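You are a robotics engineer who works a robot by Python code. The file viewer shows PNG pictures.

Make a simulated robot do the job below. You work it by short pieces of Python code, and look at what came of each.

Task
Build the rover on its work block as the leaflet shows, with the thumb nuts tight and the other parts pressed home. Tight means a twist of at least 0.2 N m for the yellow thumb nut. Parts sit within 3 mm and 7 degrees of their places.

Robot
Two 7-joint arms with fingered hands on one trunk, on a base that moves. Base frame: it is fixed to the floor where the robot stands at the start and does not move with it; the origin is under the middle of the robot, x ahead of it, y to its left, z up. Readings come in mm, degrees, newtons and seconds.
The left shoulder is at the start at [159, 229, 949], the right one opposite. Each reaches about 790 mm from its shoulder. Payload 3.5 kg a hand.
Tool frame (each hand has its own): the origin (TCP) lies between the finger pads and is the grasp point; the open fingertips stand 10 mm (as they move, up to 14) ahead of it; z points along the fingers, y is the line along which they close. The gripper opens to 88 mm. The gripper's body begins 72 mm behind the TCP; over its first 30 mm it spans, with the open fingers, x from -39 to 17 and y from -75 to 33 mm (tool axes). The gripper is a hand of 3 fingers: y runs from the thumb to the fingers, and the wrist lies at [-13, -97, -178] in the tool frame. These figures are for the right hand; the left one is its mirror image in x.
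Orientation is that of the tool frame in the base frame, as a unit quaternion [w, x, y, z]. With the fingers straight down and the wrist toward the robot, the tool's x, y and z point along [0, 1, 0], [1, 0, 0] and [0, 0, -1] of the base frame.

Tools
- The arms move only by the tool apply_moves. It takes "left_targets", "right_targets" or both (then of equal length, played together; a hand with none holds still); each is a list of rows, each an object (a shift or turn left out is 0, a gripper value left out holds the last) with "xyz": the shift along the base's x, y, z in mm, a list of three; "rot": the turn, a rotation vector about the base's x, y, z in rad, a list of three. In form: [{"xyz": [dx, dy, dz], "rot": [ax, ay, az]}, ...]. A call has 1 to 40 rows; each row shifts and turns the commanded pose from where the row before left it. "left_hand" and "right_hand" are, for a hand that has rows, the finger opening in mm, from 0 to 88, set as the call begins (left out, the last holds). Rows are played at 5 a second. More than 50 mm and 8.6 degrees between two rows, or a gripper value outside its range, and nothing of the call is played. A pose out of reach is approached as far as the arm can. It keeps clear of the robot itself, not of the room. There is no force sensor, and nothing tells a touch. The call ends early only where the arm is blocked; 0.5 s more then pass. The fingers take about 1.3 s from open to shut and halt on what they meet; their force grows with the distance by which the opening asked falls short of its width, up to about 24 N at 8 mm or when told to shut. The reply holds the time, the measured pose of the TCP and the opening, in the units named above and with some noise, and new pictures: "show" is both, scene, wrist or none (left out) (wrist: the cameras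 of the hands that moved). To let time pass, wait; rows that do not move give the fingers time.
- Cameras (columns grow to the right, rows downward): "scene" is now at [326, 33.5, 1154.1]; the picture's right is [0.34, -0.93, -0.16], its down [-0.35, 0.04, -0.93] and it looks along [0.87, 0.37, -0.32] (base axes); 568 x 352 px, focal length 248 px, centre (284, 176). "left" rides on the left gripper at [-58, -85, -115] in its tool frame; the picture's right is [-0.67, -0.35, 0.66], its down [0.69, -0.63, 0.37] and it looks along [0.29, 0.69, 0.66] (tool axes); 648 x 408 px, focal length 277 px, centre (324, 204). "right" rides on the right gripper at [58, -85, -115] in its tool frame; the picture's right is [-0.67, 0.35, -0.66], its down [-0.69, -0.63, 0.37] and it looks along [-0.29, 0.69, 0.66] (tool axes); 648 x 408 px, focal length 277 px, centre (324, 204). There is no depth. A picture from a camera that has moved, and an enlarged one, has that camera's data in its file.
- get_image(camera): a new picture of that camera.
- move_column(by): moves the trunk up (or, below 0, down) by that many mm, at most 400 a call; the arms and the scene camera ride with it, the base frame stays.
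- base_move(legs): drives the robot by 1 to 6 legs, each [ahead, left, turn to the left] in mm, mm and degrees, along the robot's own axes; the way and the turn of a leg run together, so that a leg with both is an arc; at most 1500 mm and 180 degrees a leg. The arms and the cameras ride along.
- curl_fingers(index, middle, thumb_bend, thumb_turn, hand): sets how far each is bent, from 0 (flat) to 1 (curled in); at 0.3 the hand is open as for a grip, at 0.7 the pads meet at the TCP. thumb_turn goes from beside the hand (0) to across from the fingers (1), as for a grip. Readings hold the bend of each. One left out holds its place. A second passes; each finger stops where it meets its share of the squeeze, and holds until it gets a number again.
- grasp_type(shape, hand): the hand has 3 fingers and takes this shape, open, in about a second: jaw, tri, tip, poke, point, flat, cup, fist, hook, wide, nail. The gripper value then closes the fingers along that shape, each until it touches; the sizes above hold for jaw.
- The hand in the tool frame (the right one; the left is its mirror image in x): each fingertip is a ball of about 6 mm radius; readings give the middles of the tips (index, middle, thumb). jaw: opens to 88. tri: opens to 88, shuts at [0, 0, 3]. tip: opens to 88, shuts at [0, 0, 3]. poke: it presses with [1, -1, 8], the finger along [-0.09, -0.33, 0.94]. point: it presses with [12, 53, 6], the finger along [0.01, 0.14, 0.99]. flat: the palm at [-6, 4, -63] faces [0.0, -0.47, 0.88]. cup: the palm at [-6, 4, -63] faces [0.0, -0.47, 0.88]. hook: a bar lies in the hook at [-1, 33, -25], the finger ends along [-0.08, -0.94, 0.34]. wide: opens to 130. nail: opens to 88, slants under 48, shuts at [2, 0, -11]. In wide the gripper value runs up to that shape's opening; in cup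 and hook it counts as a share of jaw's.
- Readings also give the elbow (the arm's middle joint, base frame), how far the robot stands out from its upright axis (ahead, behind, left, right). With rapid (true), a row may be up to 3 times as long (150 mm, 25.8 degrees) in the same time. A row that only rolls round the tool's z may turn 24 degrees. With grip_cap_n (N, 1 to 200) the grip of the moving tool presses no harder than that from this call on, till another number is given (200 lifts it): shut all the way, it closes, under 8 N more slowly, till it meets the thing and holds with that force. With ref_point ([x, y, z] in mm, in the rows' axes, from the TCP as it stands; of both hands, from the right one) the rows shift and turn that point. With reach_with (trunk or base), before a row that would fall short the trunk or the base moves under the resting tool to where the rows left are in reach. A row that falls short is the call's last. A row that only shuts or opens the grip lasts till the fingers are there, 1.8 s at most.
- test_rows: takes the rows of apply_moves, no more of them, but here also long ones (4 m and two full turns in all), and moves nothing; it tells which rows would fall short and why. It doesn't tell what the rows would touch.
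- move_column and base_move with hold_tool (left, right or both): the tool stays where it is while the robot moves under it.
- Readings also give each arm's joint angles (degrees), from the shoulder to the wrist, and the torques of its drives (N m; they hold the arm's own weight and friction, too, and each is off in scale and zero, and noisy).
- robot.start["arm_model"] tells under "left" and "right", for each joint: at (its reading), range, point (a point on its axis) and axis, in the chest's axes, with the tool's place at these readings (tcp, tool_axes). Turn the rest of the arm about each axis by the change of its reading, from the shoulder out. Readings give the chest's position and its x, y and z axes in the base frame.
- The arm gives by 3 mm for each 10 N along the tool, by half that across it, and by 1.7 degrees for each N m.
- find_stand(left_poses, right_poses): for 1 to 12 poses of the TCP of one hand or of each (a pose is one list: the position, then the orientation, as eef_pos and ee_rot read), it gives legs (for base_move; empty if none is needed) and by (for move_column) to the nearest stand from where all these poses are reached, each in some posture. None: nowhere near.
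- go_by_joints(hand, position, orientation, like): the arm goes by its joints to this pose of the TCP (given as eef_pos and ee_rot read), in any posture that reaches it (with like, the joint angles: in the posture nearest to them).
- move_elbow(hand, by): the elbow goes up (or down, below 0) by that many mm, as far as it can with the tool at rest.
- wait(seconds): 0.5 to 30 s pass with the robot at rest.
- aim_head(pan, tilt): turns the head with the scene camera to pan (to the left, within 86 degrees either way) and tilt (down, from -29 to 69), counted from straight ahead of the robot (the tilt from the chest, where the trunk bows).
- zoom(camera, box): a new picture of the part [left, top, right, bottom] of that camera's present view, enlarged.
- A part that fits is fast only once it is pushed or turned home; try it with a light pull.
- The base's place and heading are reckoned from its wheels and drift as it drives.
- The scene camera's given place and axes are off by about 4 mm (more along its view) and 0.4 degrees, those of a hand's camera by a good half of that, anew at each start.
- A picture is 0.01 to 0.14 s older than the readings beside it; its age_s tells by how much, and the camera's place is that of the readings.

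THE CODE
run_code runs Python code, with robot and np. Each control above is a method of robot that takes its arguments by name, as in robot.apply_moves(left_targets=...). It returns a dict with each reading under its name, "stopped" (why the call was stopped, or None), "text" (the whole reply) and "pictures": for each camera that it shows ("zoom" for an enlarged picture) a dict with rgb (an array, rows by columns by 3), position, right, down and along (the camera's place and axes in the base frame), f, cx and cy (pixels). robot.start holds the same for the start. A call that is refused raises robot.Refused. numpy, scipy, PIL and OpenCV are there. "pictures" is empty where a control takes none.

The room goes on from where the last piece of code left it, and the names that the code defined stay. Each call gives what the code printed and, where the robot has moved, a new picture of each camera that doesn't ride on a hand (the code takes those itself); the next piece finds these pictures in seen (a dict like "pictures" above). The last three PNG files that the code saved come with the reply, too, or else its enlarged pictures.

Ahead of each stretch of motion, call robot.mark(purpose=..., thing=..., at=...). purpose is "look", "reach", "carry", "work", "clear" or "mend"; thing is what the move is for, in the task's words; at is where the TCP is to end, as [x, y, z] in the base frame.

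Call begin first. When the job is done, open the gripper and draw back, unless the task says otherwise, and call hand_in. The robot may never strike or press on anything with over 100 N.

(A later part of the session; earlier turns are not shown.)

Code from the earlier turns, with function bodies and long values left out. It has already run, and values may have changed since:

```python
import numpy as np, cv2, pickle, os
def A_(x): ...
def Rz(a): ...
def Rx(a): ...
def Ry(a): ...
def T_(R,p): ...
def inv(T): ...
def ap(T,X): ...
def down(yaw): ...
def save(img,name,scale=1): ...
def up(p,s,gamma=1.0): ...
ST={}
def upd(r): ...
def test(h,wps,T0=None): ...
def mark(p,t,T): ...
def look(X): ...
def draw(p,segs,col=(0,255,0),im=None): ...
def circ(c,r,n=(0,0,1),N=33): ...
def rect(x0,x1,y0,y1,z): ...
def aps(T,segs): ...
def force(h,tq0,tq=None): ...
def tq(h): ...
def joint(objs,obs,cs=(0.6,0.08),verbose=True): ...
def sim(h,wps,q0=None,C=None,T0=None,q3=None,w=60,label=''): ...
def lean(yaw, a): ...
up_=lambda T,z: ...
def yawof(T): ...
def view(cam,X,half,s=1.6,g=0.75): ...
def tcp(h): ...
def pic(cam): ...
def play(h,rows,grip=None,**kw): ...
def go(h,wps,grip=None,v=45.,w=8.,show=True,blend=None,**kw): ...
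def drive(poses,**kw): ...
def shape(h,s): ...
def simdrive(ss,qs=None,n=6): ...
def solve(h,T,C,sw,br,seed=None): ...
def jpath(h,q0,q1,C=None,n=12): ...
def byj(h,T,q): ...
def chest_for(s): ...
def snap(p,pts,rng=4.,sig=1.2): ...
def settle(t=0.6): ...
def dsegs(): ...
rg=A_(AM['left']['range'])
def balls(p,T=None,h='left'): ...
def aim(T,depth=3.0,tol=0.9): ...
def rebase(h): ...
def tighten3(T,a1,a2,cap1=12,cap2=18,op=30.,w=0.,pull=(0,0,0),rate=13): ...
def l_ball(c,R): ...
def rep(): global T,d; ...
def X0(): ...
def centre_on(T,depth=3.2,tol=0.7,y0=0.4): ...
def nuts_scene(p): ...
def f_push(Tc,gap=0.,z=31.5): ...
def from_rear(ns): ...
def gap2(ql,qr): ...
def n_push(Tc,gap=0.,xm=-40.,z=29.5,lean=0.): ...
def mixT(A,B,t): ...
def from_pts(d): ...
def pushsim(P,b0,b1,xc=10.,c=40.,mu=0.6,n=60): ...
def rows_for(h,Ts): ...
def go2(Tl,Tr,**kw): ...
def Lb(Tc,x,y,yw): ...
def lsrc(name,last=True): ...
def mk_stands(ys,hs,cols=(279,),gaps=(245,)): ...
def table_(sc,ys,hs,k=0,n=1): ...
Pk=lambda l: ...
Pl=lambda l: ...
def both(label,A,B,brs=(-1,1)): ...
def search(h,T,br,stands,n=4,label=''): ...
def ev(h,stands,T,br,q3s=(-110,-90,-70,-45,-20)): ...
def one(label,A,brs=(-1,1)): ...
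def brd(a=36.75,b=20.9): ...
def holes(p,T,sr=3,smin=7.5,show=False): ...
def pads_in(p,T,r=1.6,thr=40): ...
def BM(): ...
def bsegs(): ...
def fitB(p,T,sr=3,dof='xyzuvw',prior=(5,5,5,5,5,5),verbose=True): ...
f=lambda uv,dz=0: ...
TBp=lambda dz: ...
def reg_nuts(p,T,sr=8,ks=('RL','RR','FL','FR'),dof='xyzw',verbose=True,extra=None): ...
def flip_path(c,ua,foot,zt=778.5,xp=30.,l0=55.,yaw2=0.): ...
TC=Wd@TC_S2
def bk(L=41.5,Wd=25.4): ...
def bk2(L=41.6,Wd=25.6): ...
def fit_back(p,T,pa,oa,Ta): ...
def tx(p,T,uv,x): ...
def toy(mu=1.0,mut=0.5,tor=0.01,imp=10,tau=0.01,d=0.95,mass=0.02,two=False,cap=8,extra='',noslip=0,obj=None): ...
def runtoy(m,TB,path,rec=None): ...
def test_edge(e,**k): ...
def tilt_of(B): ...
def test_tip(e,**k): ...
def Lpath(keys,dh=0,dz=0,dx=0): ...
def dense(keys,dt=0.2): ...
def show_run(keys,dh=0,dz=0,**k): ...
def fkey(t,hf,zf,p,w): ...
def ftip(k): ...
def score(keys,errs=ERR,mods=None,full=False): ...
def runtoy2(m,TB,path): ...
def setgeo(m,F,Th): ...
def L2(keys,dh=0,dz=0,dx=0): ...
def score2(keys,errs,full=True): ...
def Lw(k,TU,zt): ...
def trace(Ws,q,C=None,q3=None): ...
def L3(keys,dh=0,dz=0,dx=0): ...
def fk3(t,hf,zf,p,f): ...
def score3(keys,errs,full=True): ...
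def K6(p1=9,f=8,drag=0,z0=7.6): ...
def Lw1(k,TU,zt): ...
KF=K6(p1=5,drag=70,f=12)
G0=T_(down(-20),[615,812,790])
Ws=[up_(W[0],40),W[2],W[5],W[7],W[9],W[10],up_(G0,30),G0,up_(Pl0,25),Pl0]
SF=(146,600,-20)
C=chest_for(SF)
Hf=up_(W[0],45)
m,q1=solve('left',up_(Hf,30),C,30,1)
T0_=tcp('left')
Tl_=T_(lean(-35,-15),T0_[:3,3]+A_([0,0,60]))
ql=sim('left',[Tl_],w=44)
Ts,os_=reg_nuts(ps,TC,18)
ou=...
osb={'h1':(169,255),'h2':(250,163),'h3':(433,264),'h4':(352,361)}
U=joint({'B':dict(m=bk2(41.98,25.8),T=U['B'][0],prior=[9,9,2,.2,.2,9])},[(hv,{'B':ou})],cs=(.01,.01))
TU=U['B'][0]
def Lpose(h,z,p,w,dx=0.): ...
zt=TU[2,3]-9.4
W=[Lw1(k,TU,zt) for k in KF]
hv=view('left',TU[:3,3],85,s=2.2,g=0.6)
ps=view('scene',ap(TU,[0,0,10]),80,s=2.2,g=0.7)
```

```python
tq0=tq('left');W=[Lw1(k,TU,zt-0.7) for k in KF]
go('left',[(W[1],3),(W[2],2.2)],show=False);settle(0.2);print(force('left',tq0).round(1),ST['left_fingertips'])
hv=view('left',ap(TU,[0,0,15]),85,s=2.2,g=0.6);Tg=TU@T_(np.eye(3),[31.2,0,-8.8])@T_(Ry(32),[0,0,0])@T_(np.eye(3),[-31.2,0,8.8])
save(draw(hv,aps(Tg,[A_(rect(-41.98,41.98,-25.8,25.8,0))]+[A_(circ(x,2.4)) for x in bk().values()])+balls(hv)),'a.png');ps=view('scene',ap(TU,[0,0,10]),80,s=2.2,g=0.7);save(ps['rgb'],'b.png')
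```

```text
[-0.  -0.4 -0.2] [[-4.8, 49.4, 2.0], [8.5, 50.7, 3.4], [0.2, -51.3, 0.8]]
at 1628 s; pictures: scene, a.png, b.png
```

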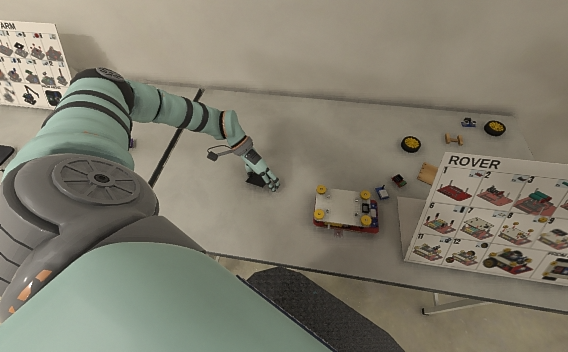

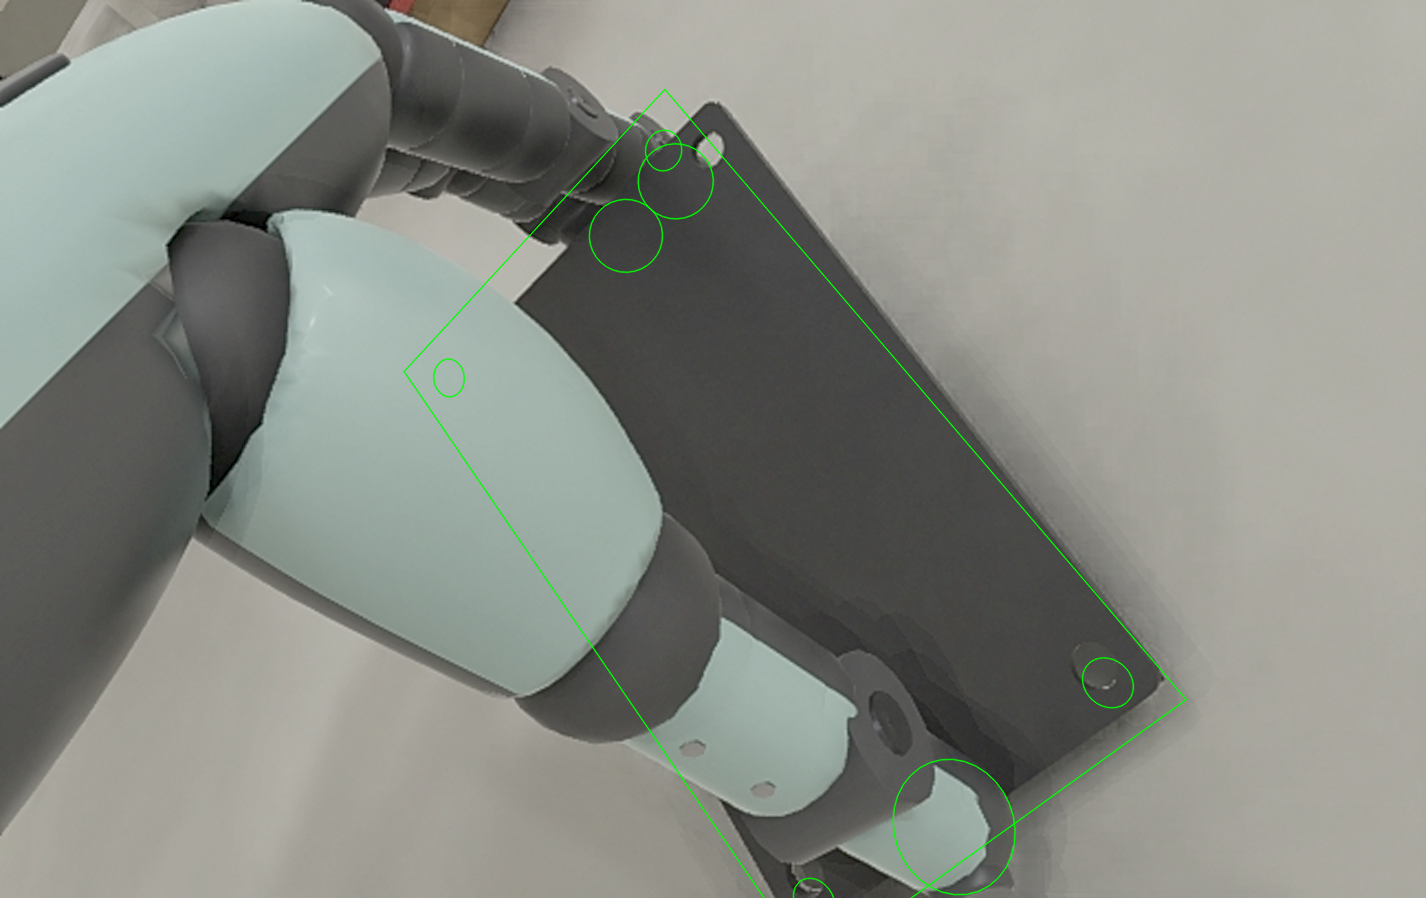

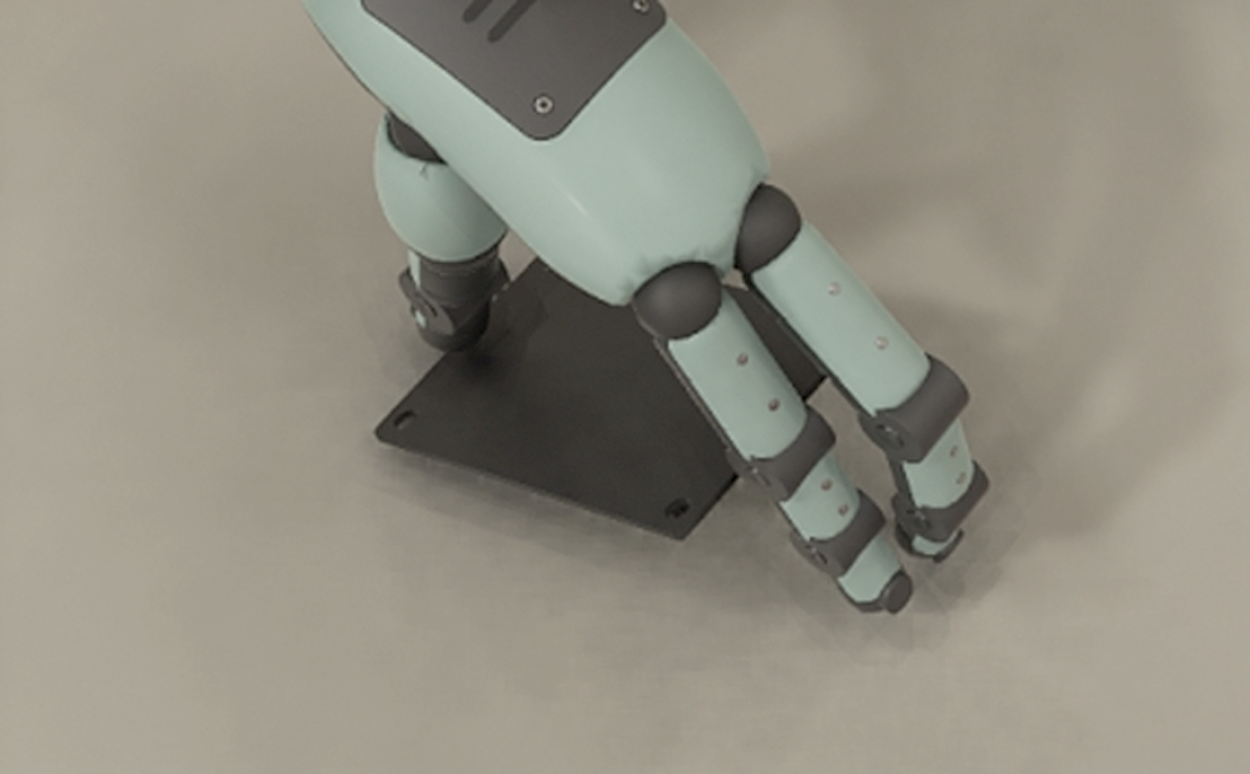

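```python
W=[Lw1(k,TU,zt-2.2) for k in KF];go('left',[(W[2],2)],show=False);print(force('left',tq0).round(1))
r=upd(robot.curl_fingers(index=0.59,middle=0.59,hand='left'));print(r['left_fingertips'],r['left_bend'],force('left',tq0).round(1))
hv=view('left',ap(TU,[0,0,15]),85,s=2.2,g=0.6)
save(draw(hv,aps(Tg,[A_(rect(-41.98,41.98,-25.8,25.8,0))]+[A_(circ(x,2.4)) for x in bk().values()])+balls(hv)),'a.png');ps=view('scene',ap(TU,[0,0,10]),80,s=2.2,g=0.7);save(ps['rgb'],'b.png')
```

```text
[-0.4 -0.4 -0.8]
[[-5.8, 37.3, 6.2], [10.0, 37.9, 3.1], [0.0, -52.3, 0.3]] [0.38, 0.41, 0.34, 0.97] [ 0.2  0.5 -1.2]
at 1630 s; pictures: scene, a.png, b.png
```

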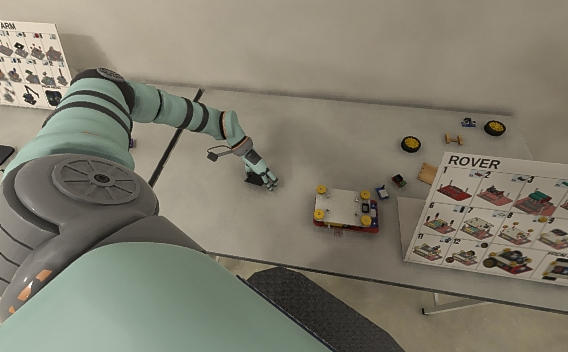

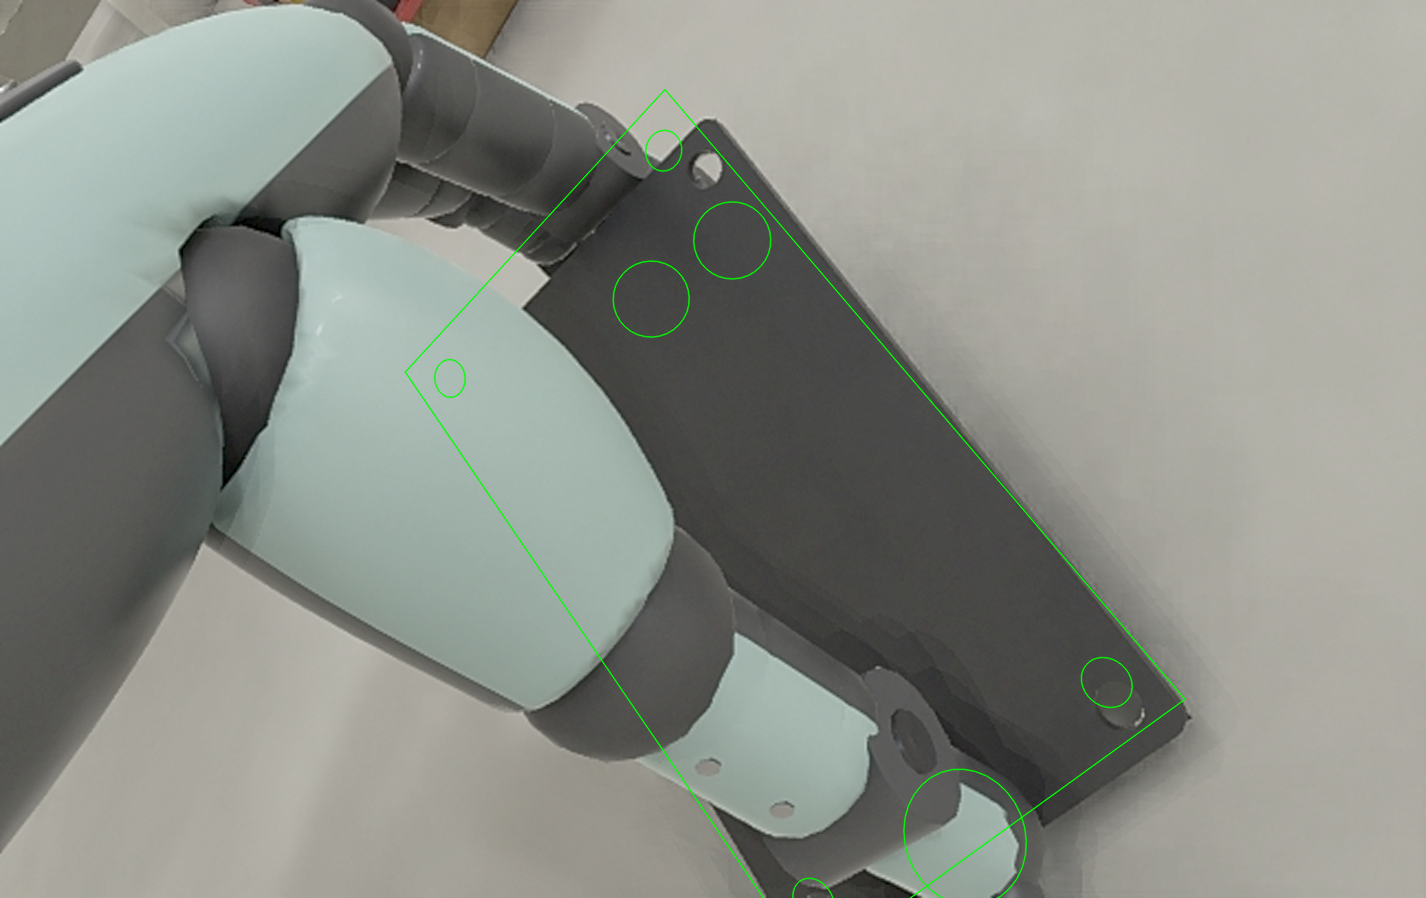

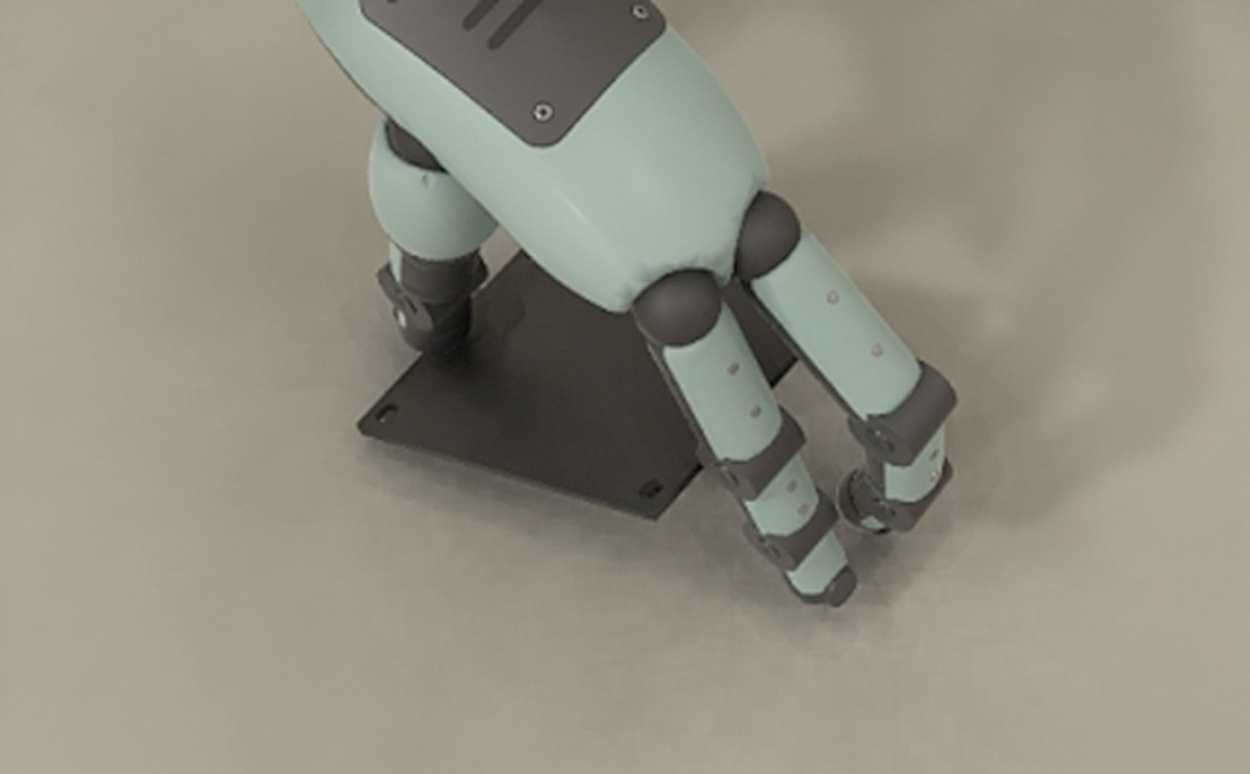

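```python
D=[Lw1(k,TU,zt-1.8) for k in dense(KF)];ts=[round(k[0],1) for k in dense(KF)];i0=ts.index(2.4);i1=ts.index(3.6);print(len(D),i0,i1)
t=test('left',[D[i1],D[i1+6],D[i1+13],D[-1]]);assert 'every row' in t['text']
play('left',rows_for('left',D[i0+1:i1+1]));print(ST['left_fingertips'],ST['left_bend'],ST['t'])
save(up(pic('left'),1.8,0.7)['rgb'],'a.png');ps=view('scene',ap(TU,[-40,0,25]),100,s=2.2,g=0.7);save(ps['rgb'],'b.png')
```

```text
37 12 18
every row is in reach
left fingertips at the last pose, as now bent (base frame): [[610.0, 829.0, 883.0], [625.0, 824.0, 886.0], [645.0, 908.0, 858.0]]
[[-7.4, 31.8, 6.2], [9.9, 22.7, 4.1], [-0.9, -50.7, 0.7]] [0.44, 0.54, 0.34, 0.97] 1632.1
at 1632 s; pictures: scene, a.png, b.png
```

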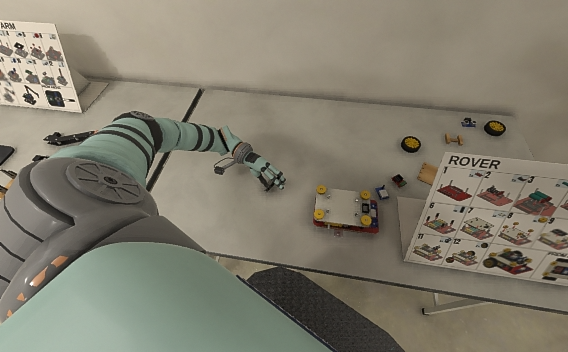

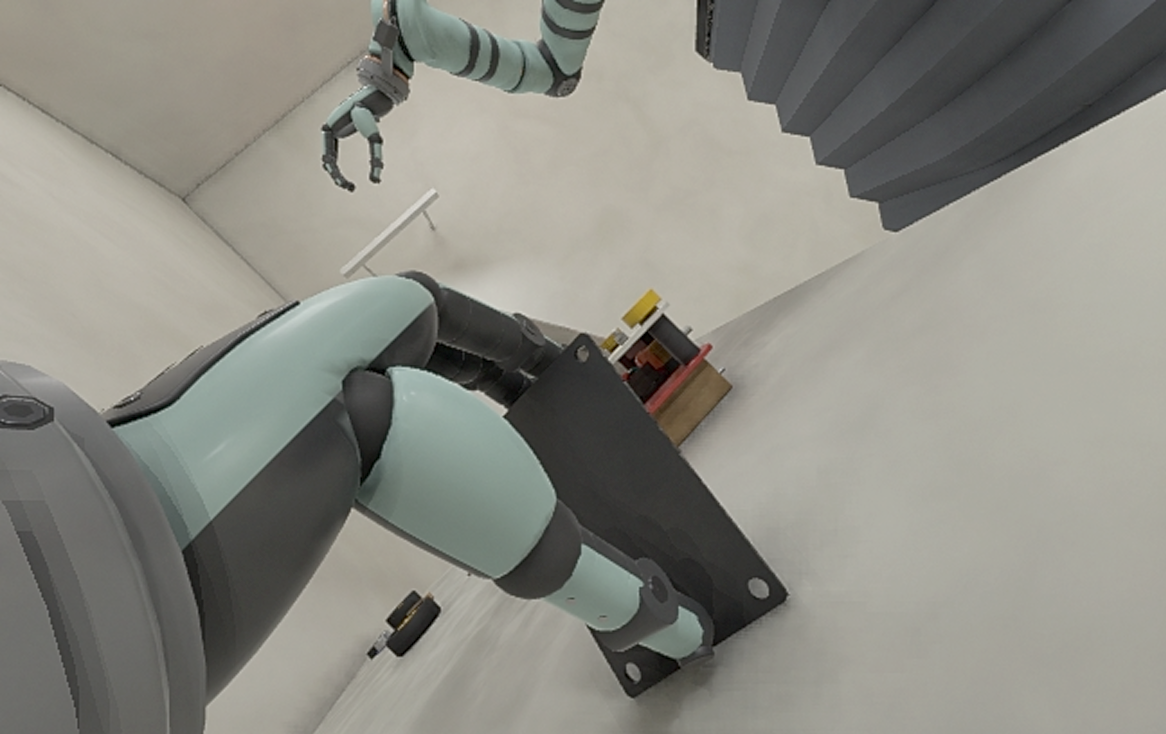

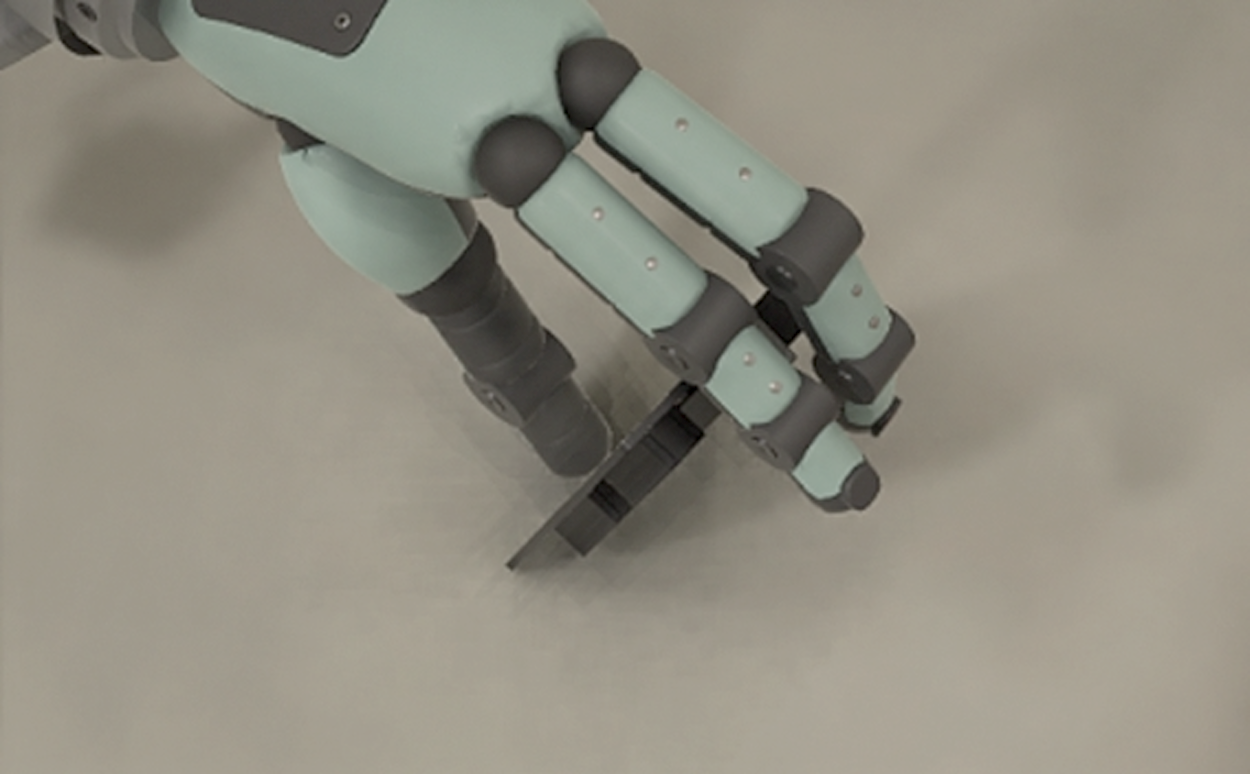

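```python
F_=T_(Rz(yawof(TU)+90),[TU[0,3],TU[1,3],zt-1.8])
r=upd(robot.curl_fingers(index=0.44,middle=0.48,thumb_bend=0.25,hand='left'));tp=A_(r['left_fingertips']);print(tp,ap(inv(F_)@tcp('left'),tp).round(0))
ft=tp[:2].mean(0)*[0,1,1];h0,z0=ap(inv(F_)@tcp('left'),ft)[1:]
def Fp(h,z,p): R=Rx(p)@down(90);return F_@T_(R,A_([0,h,z])-R@ft)
keys=[(0,h0,z0,44,0),(0.6,h0-14,70,39,0),(1.2,45,71,34,0),(1.8,18,72,30,0),(2.6,-25,76,26,0),(3.2,-40,105,18,0)]
D=[Fp(*k[1:4]) for k in dense(keys)][1:];print([ap(inv(F_)@T,tp[2]).round(0)[1:].tolist() for T in D[::3]])
save(up(pic('left'),1.8,0.7)['rgb'],'c.png')
t=test('left',D[::4]+D[-1:]);assert 'every row' in t['text']
play('left',rows_for('left',D));settle(0.2)
save(up(pic('left'),1.8,0.7)['rgb'],'a.png');ps=view('scene',ap(TU,[10,0,0]),110,s=2.2,g=0.7);save(ps['rgb'],'b.png')
```

```text
[[ -5.1  37.3   4.3]
 [  9.6  29.6   3.5]
 [  0.7 -51.7   0.9]] [[ 5. 93. 67.]
 [-9. 86. 63.]
 [-1. 26.  8.]]
[[20.0, 12.0], [-4.0, 21.0], [-37.0, 28.0], [-69.0, 34.0], [-103.0, 41.0], [-122.0, 82.0]]
every row is in reach
left fingertips at the last pose, as now bent (base frame): [[616.0, 839.0, 887.0], [632.0, 842.0, 885.0], [650.0, 918.0, 863.0]]
at 1637 s; pictures: scene, c.png, a.png, b.png
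```

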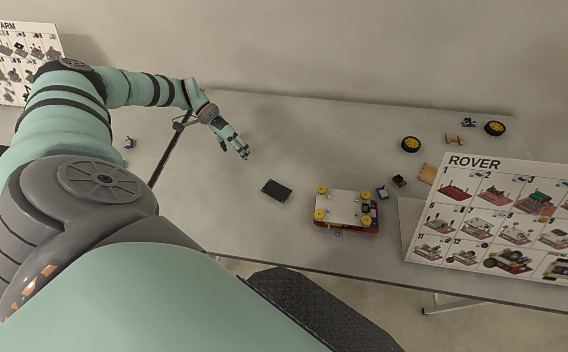

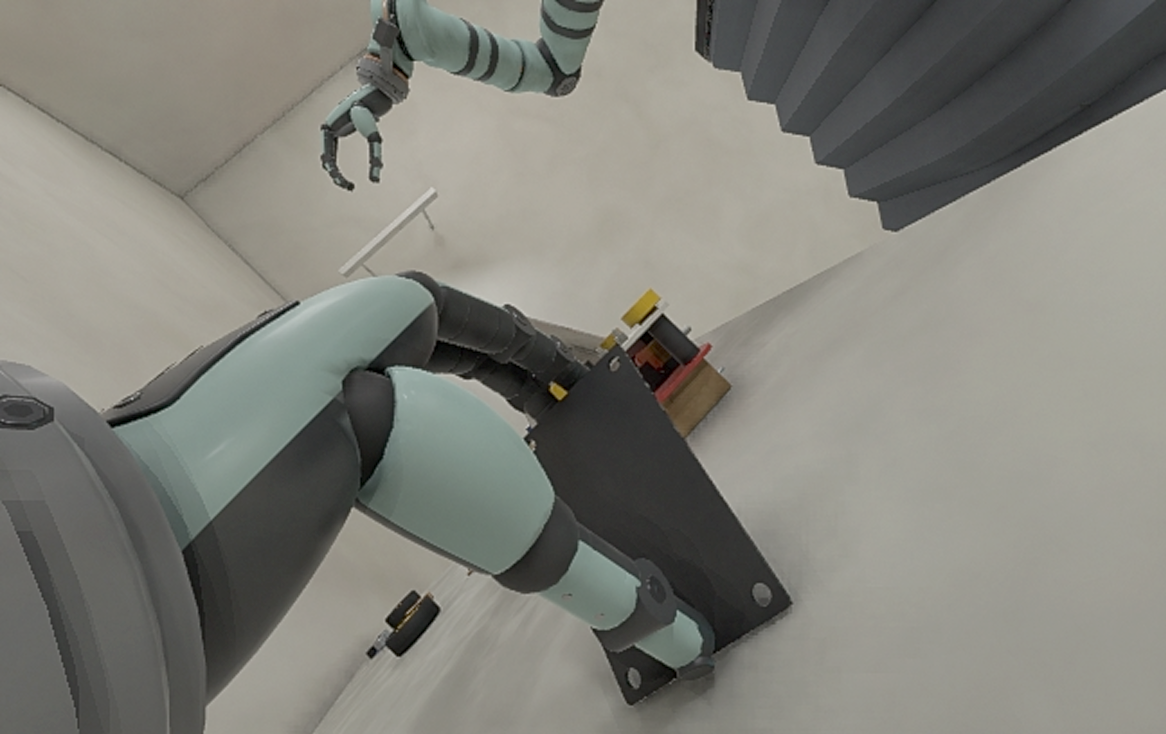

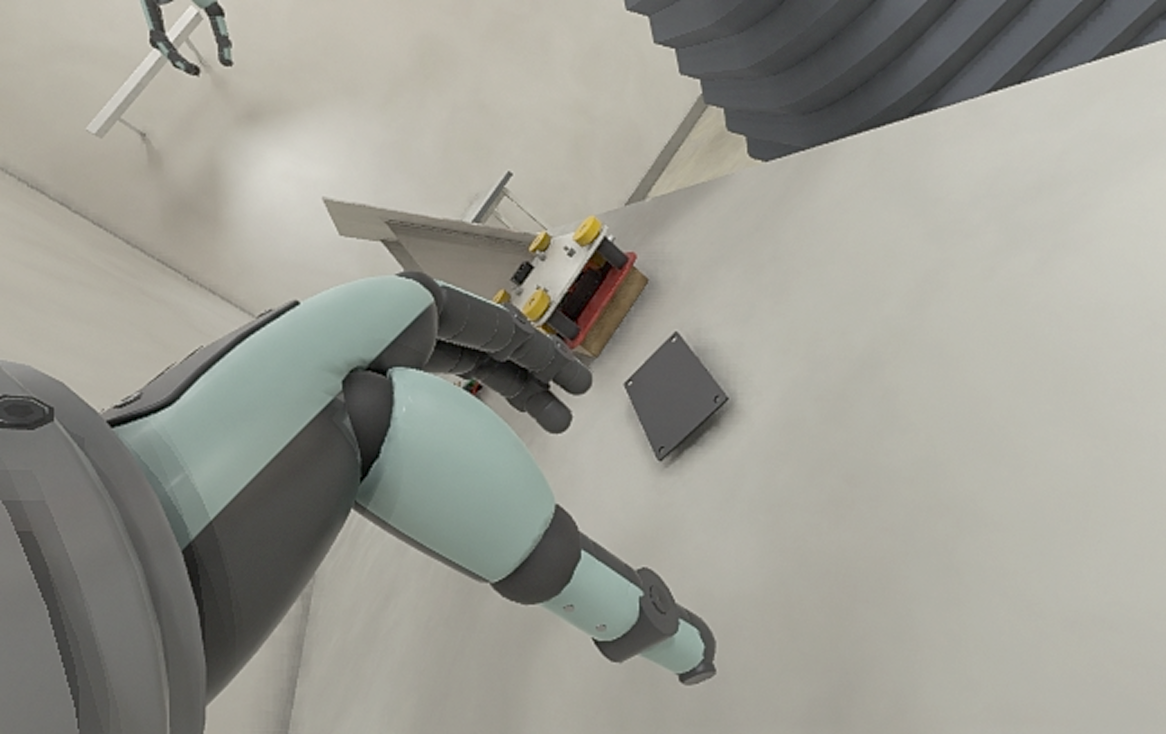

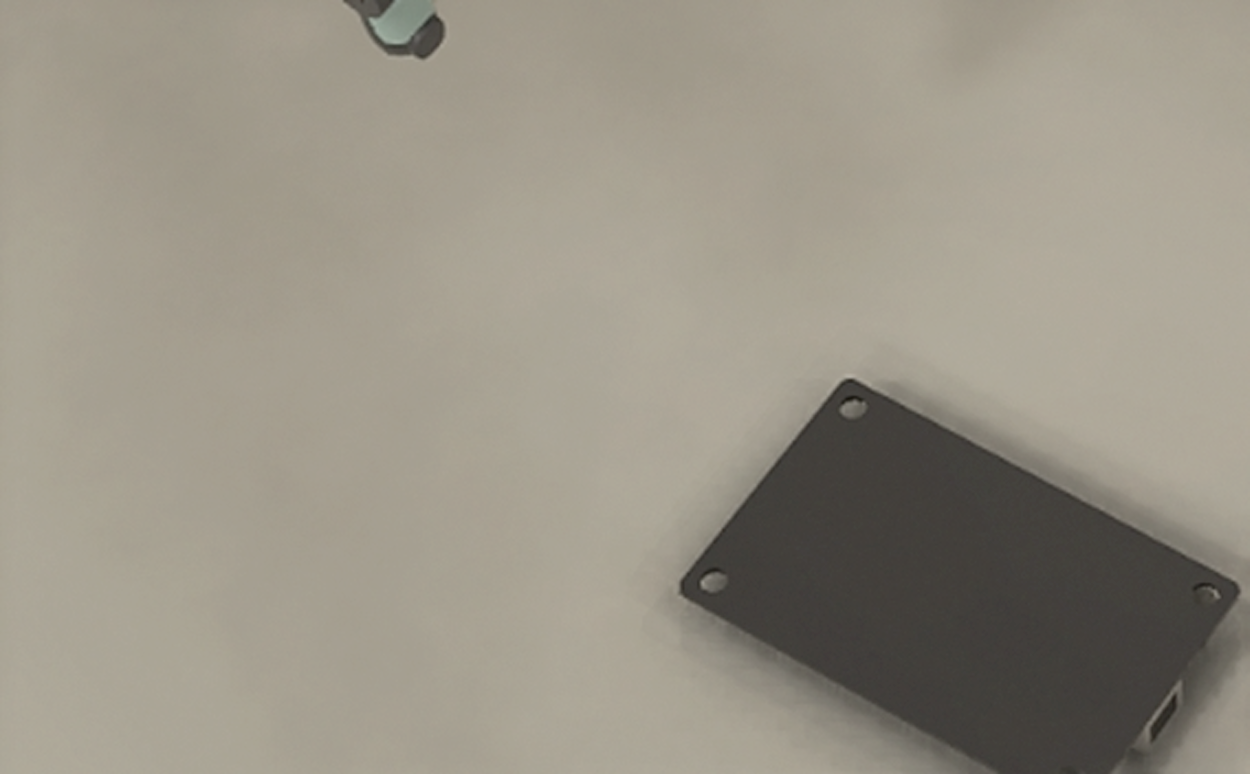

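```python
ps=view('scene',ap(TU,[-65,0,0]),110,s=2.2,g=0.7);save(ps['rgb'],'a.png')
hv=view('left',ap(TU,[-65,0,0]),75,s=2.2,g=0.6);save(hv['rgb'],'b.png')
```

```text
at 1637 s; pictures: a.png, b.png
```

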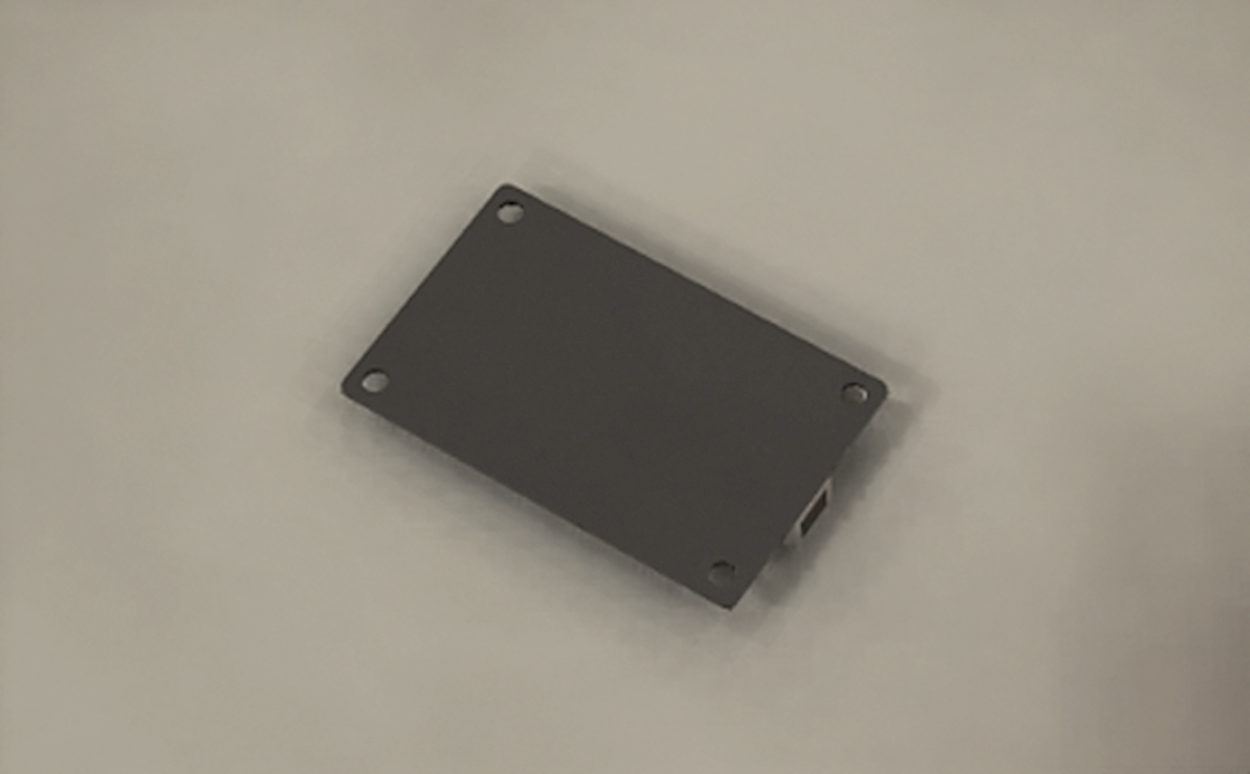

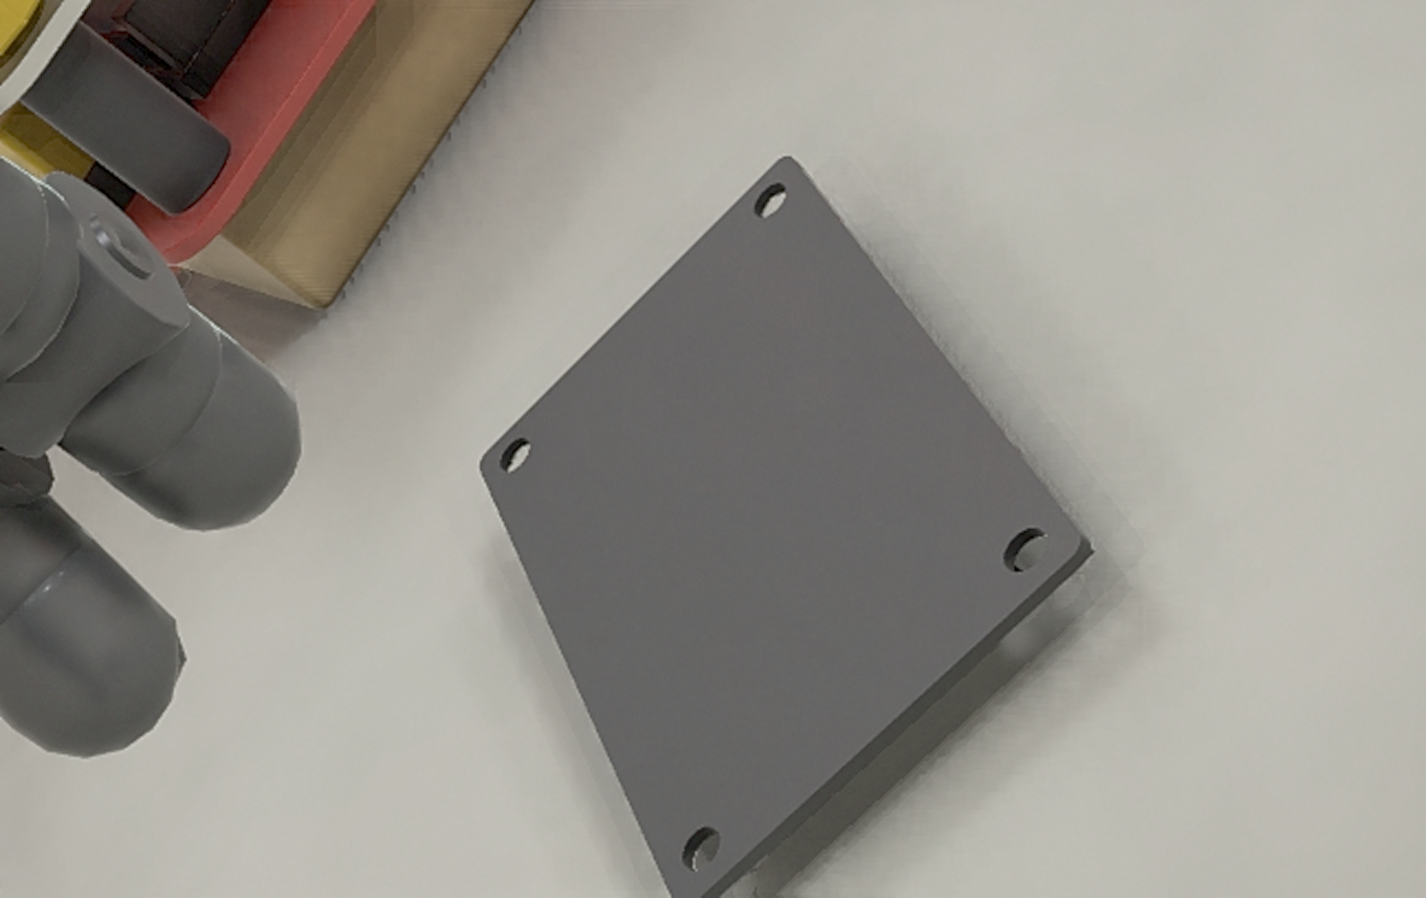

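```python
ou={'h4':(769,201),'h3':(515,455),'h1':(1025,550),'h2':(701,850)}
U=joint({'B':dict(m=bk2(41.98,25.8),T=T_(Rz(70)@Ry(1.0),[586,742,790.8]),prior=[9,9,1,.2,.2,9])},[(hv,{'B':ou})],cs=(.01,.01));TU=U['B'][0]
zt=TU[2,3]-9.4;KF=K6(p1=5,drag=35,f=12);W=[Lw1(k,TU,zt) for k in KF]
mark('mend','main board (tip it up with the thumb and push it over)',W[2])
go('left',[up_(W[0],22),(W[0],10)],v=30,grip_cap_n=6,grip=88,blend=0);settle(0.3)
hv=view('left',TU[:3,3],95,s=2.2,g=0.6);save(draw(hv,aps(TU,[A_(rect(-41.98,41.98,-25.8,25.8,0))]+[A_(circ(x,2.4)) for x in bk().values()])+balls(hv)),'a.png')
print(zt,ap(inv(TU)@tcp('left'),A_(ST['left_fingertips'])).round(1))
```

```text
B [588.57 750.   790.51] [ 0.07  1.14 70.86] sd [0.71 0.2  0.52 0.17 0.16 0.14] 
 rms 0.09 [('l0.h4', 0.12), ('l0.h3', 0.11), ('l0.h2', 0.06)] cam dev [0.]
left at [584.5 738.9 806.5] e [-0.5  0.1  0.7] [-0.1  0.1 -0.2] w 86.6 q [ 47.  70. -85.  91. -54.  44.  68.] elb [ 493.  999. 1169.] t 1639.3
781.1052771416289 [[-57.9   4.8  16.7]
 [-62.3  -8.5  16.7]
 [ 38.8   0.4  11.9]]
at 1639 s; pictures: scene, a.png
```

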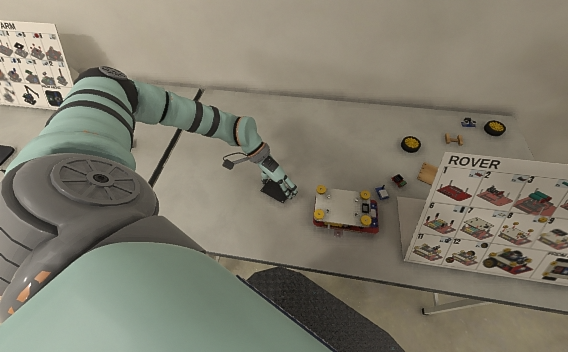

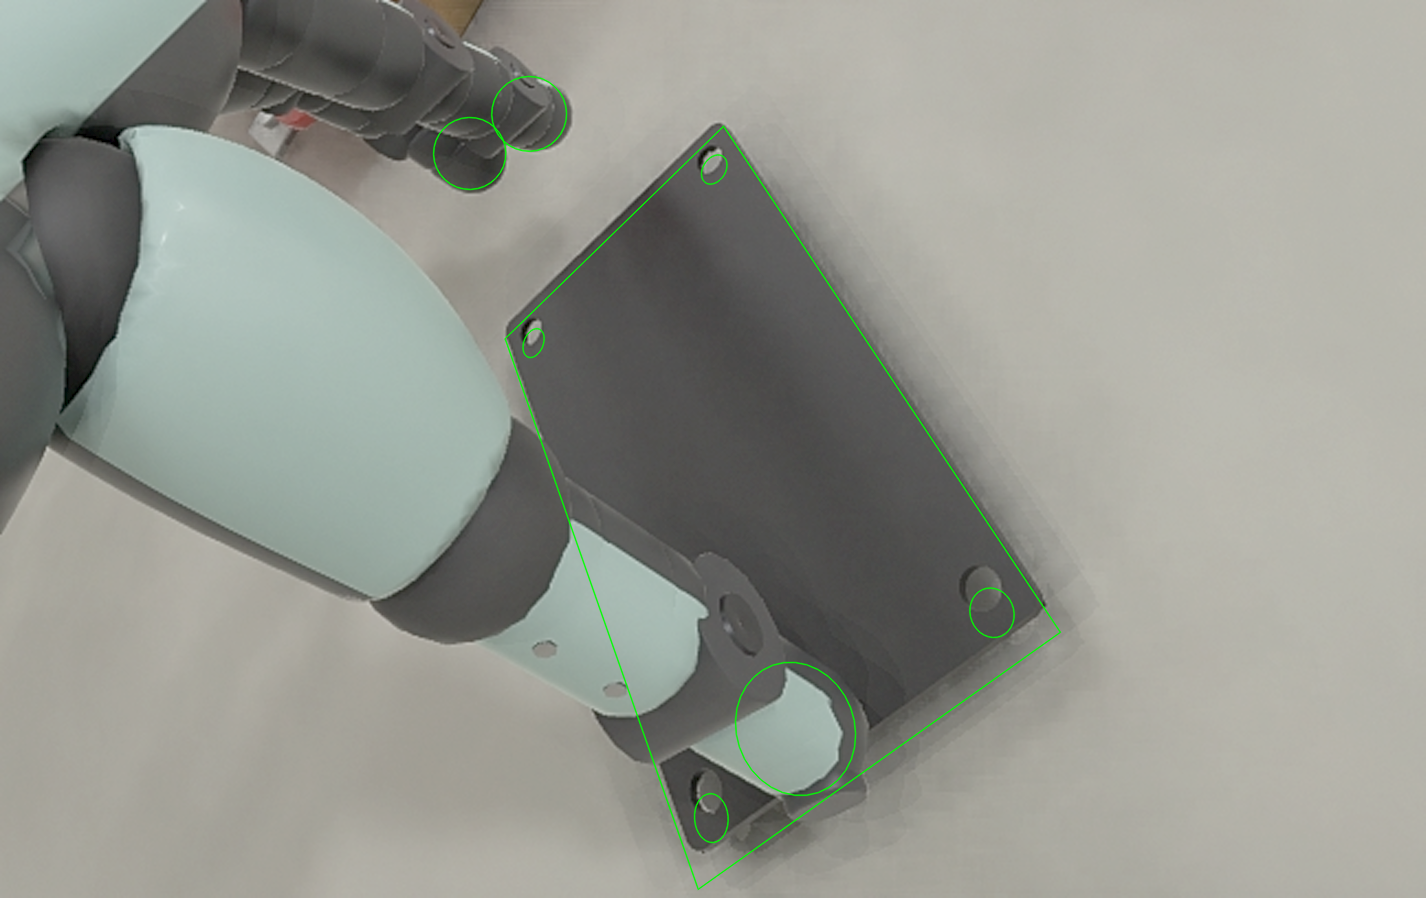

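```python
ou={'h4':(709,159),'h3':(532,332),'h1':(981,588),'h2':(706,790)}
TU=joint({'B':dict(m=bk2(41.98,25.8),T=TU,dof='xyzw',prior=[9,9,2,.2,.2,9])},[(hv,{'B':ou})],cs=(.01,.01))['B'][0];zt=TU[2,3]-9.4
KF=[(0,-38.5,20,5,43),(0.4,-38,15.5,5,43),(1.2,-42.5,7.6,5,43),(2.4,-42.5,7.6,5,5),(3.6,-42.5+30,8.6,46,5)]
W=[Lw1(k,TU,zt-1.6) for k in KF];tq0=tq('left')
go('left',[(W[1],3),(W[2],2.2)],show=False);print(force('left',tq0).round(1))
r=upd(robot.curl_fingers(index=0.66,middle=0.66,hand='left'));print(r['left_fingertips'],r['left_bend'],force('left',tq0).round(1))
save(up(pic('left'),1.8,0.7)['rgb'],'c.png');assert r['left_fingertips'][0][1]>30
D=[Lw1(k,TU,zt-1.4) for k in dense(KF)][13:]
play('left',rows_for('left',D));print(ST['left_fingertips'],ST['left_bend'],ST['t']);upd(robot.wait(seconds=0.8));print(ST['left_fingertips'],ST['left_bend'],ST['t'])
save(up(pic('left'),1.8,0.7)['rgb'],'a.png');ps=view('scene',ap(TU,[0,0,25]),100,s=2.2,g=0.7);save(ps['rgb'],'b.png')
```

```text
B [587.52 747.23 789.78] [ 0.07  1.14 70.98] sd [0.23 0.21 0.39 0.16] 
 rms 0.13 [('l0.h2', 0.19), ('l0.h3', 0.12), ('l0.h1', 0.11)] cam dev [0.]
[-0.3 -0.6 -0.5]
[[-6.9, 31.5, 6.2], [9.9, 35.7, 3.9], [-0.1, -49.0, 1.4]] [0.45, 0.42, 0.38, 0.98] [-0.6 -1.  -1.3]
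[[-6.8, 19.5, 6.1], [8.8, 13.9, 4.1], [0.4, -47.3, 1.6]] [0.55, 0.62, 0.38, 0.99] 1646.0
[[-7.1, 17.4, 4.7], [8.8, 13.0, 4.5], [0.4, -47.3, 1.6]] [0.57, 0.63, 0.38, 0.99] 1646.8
at 1647 s; pictures: scene, c.png, a.png, b.png
```

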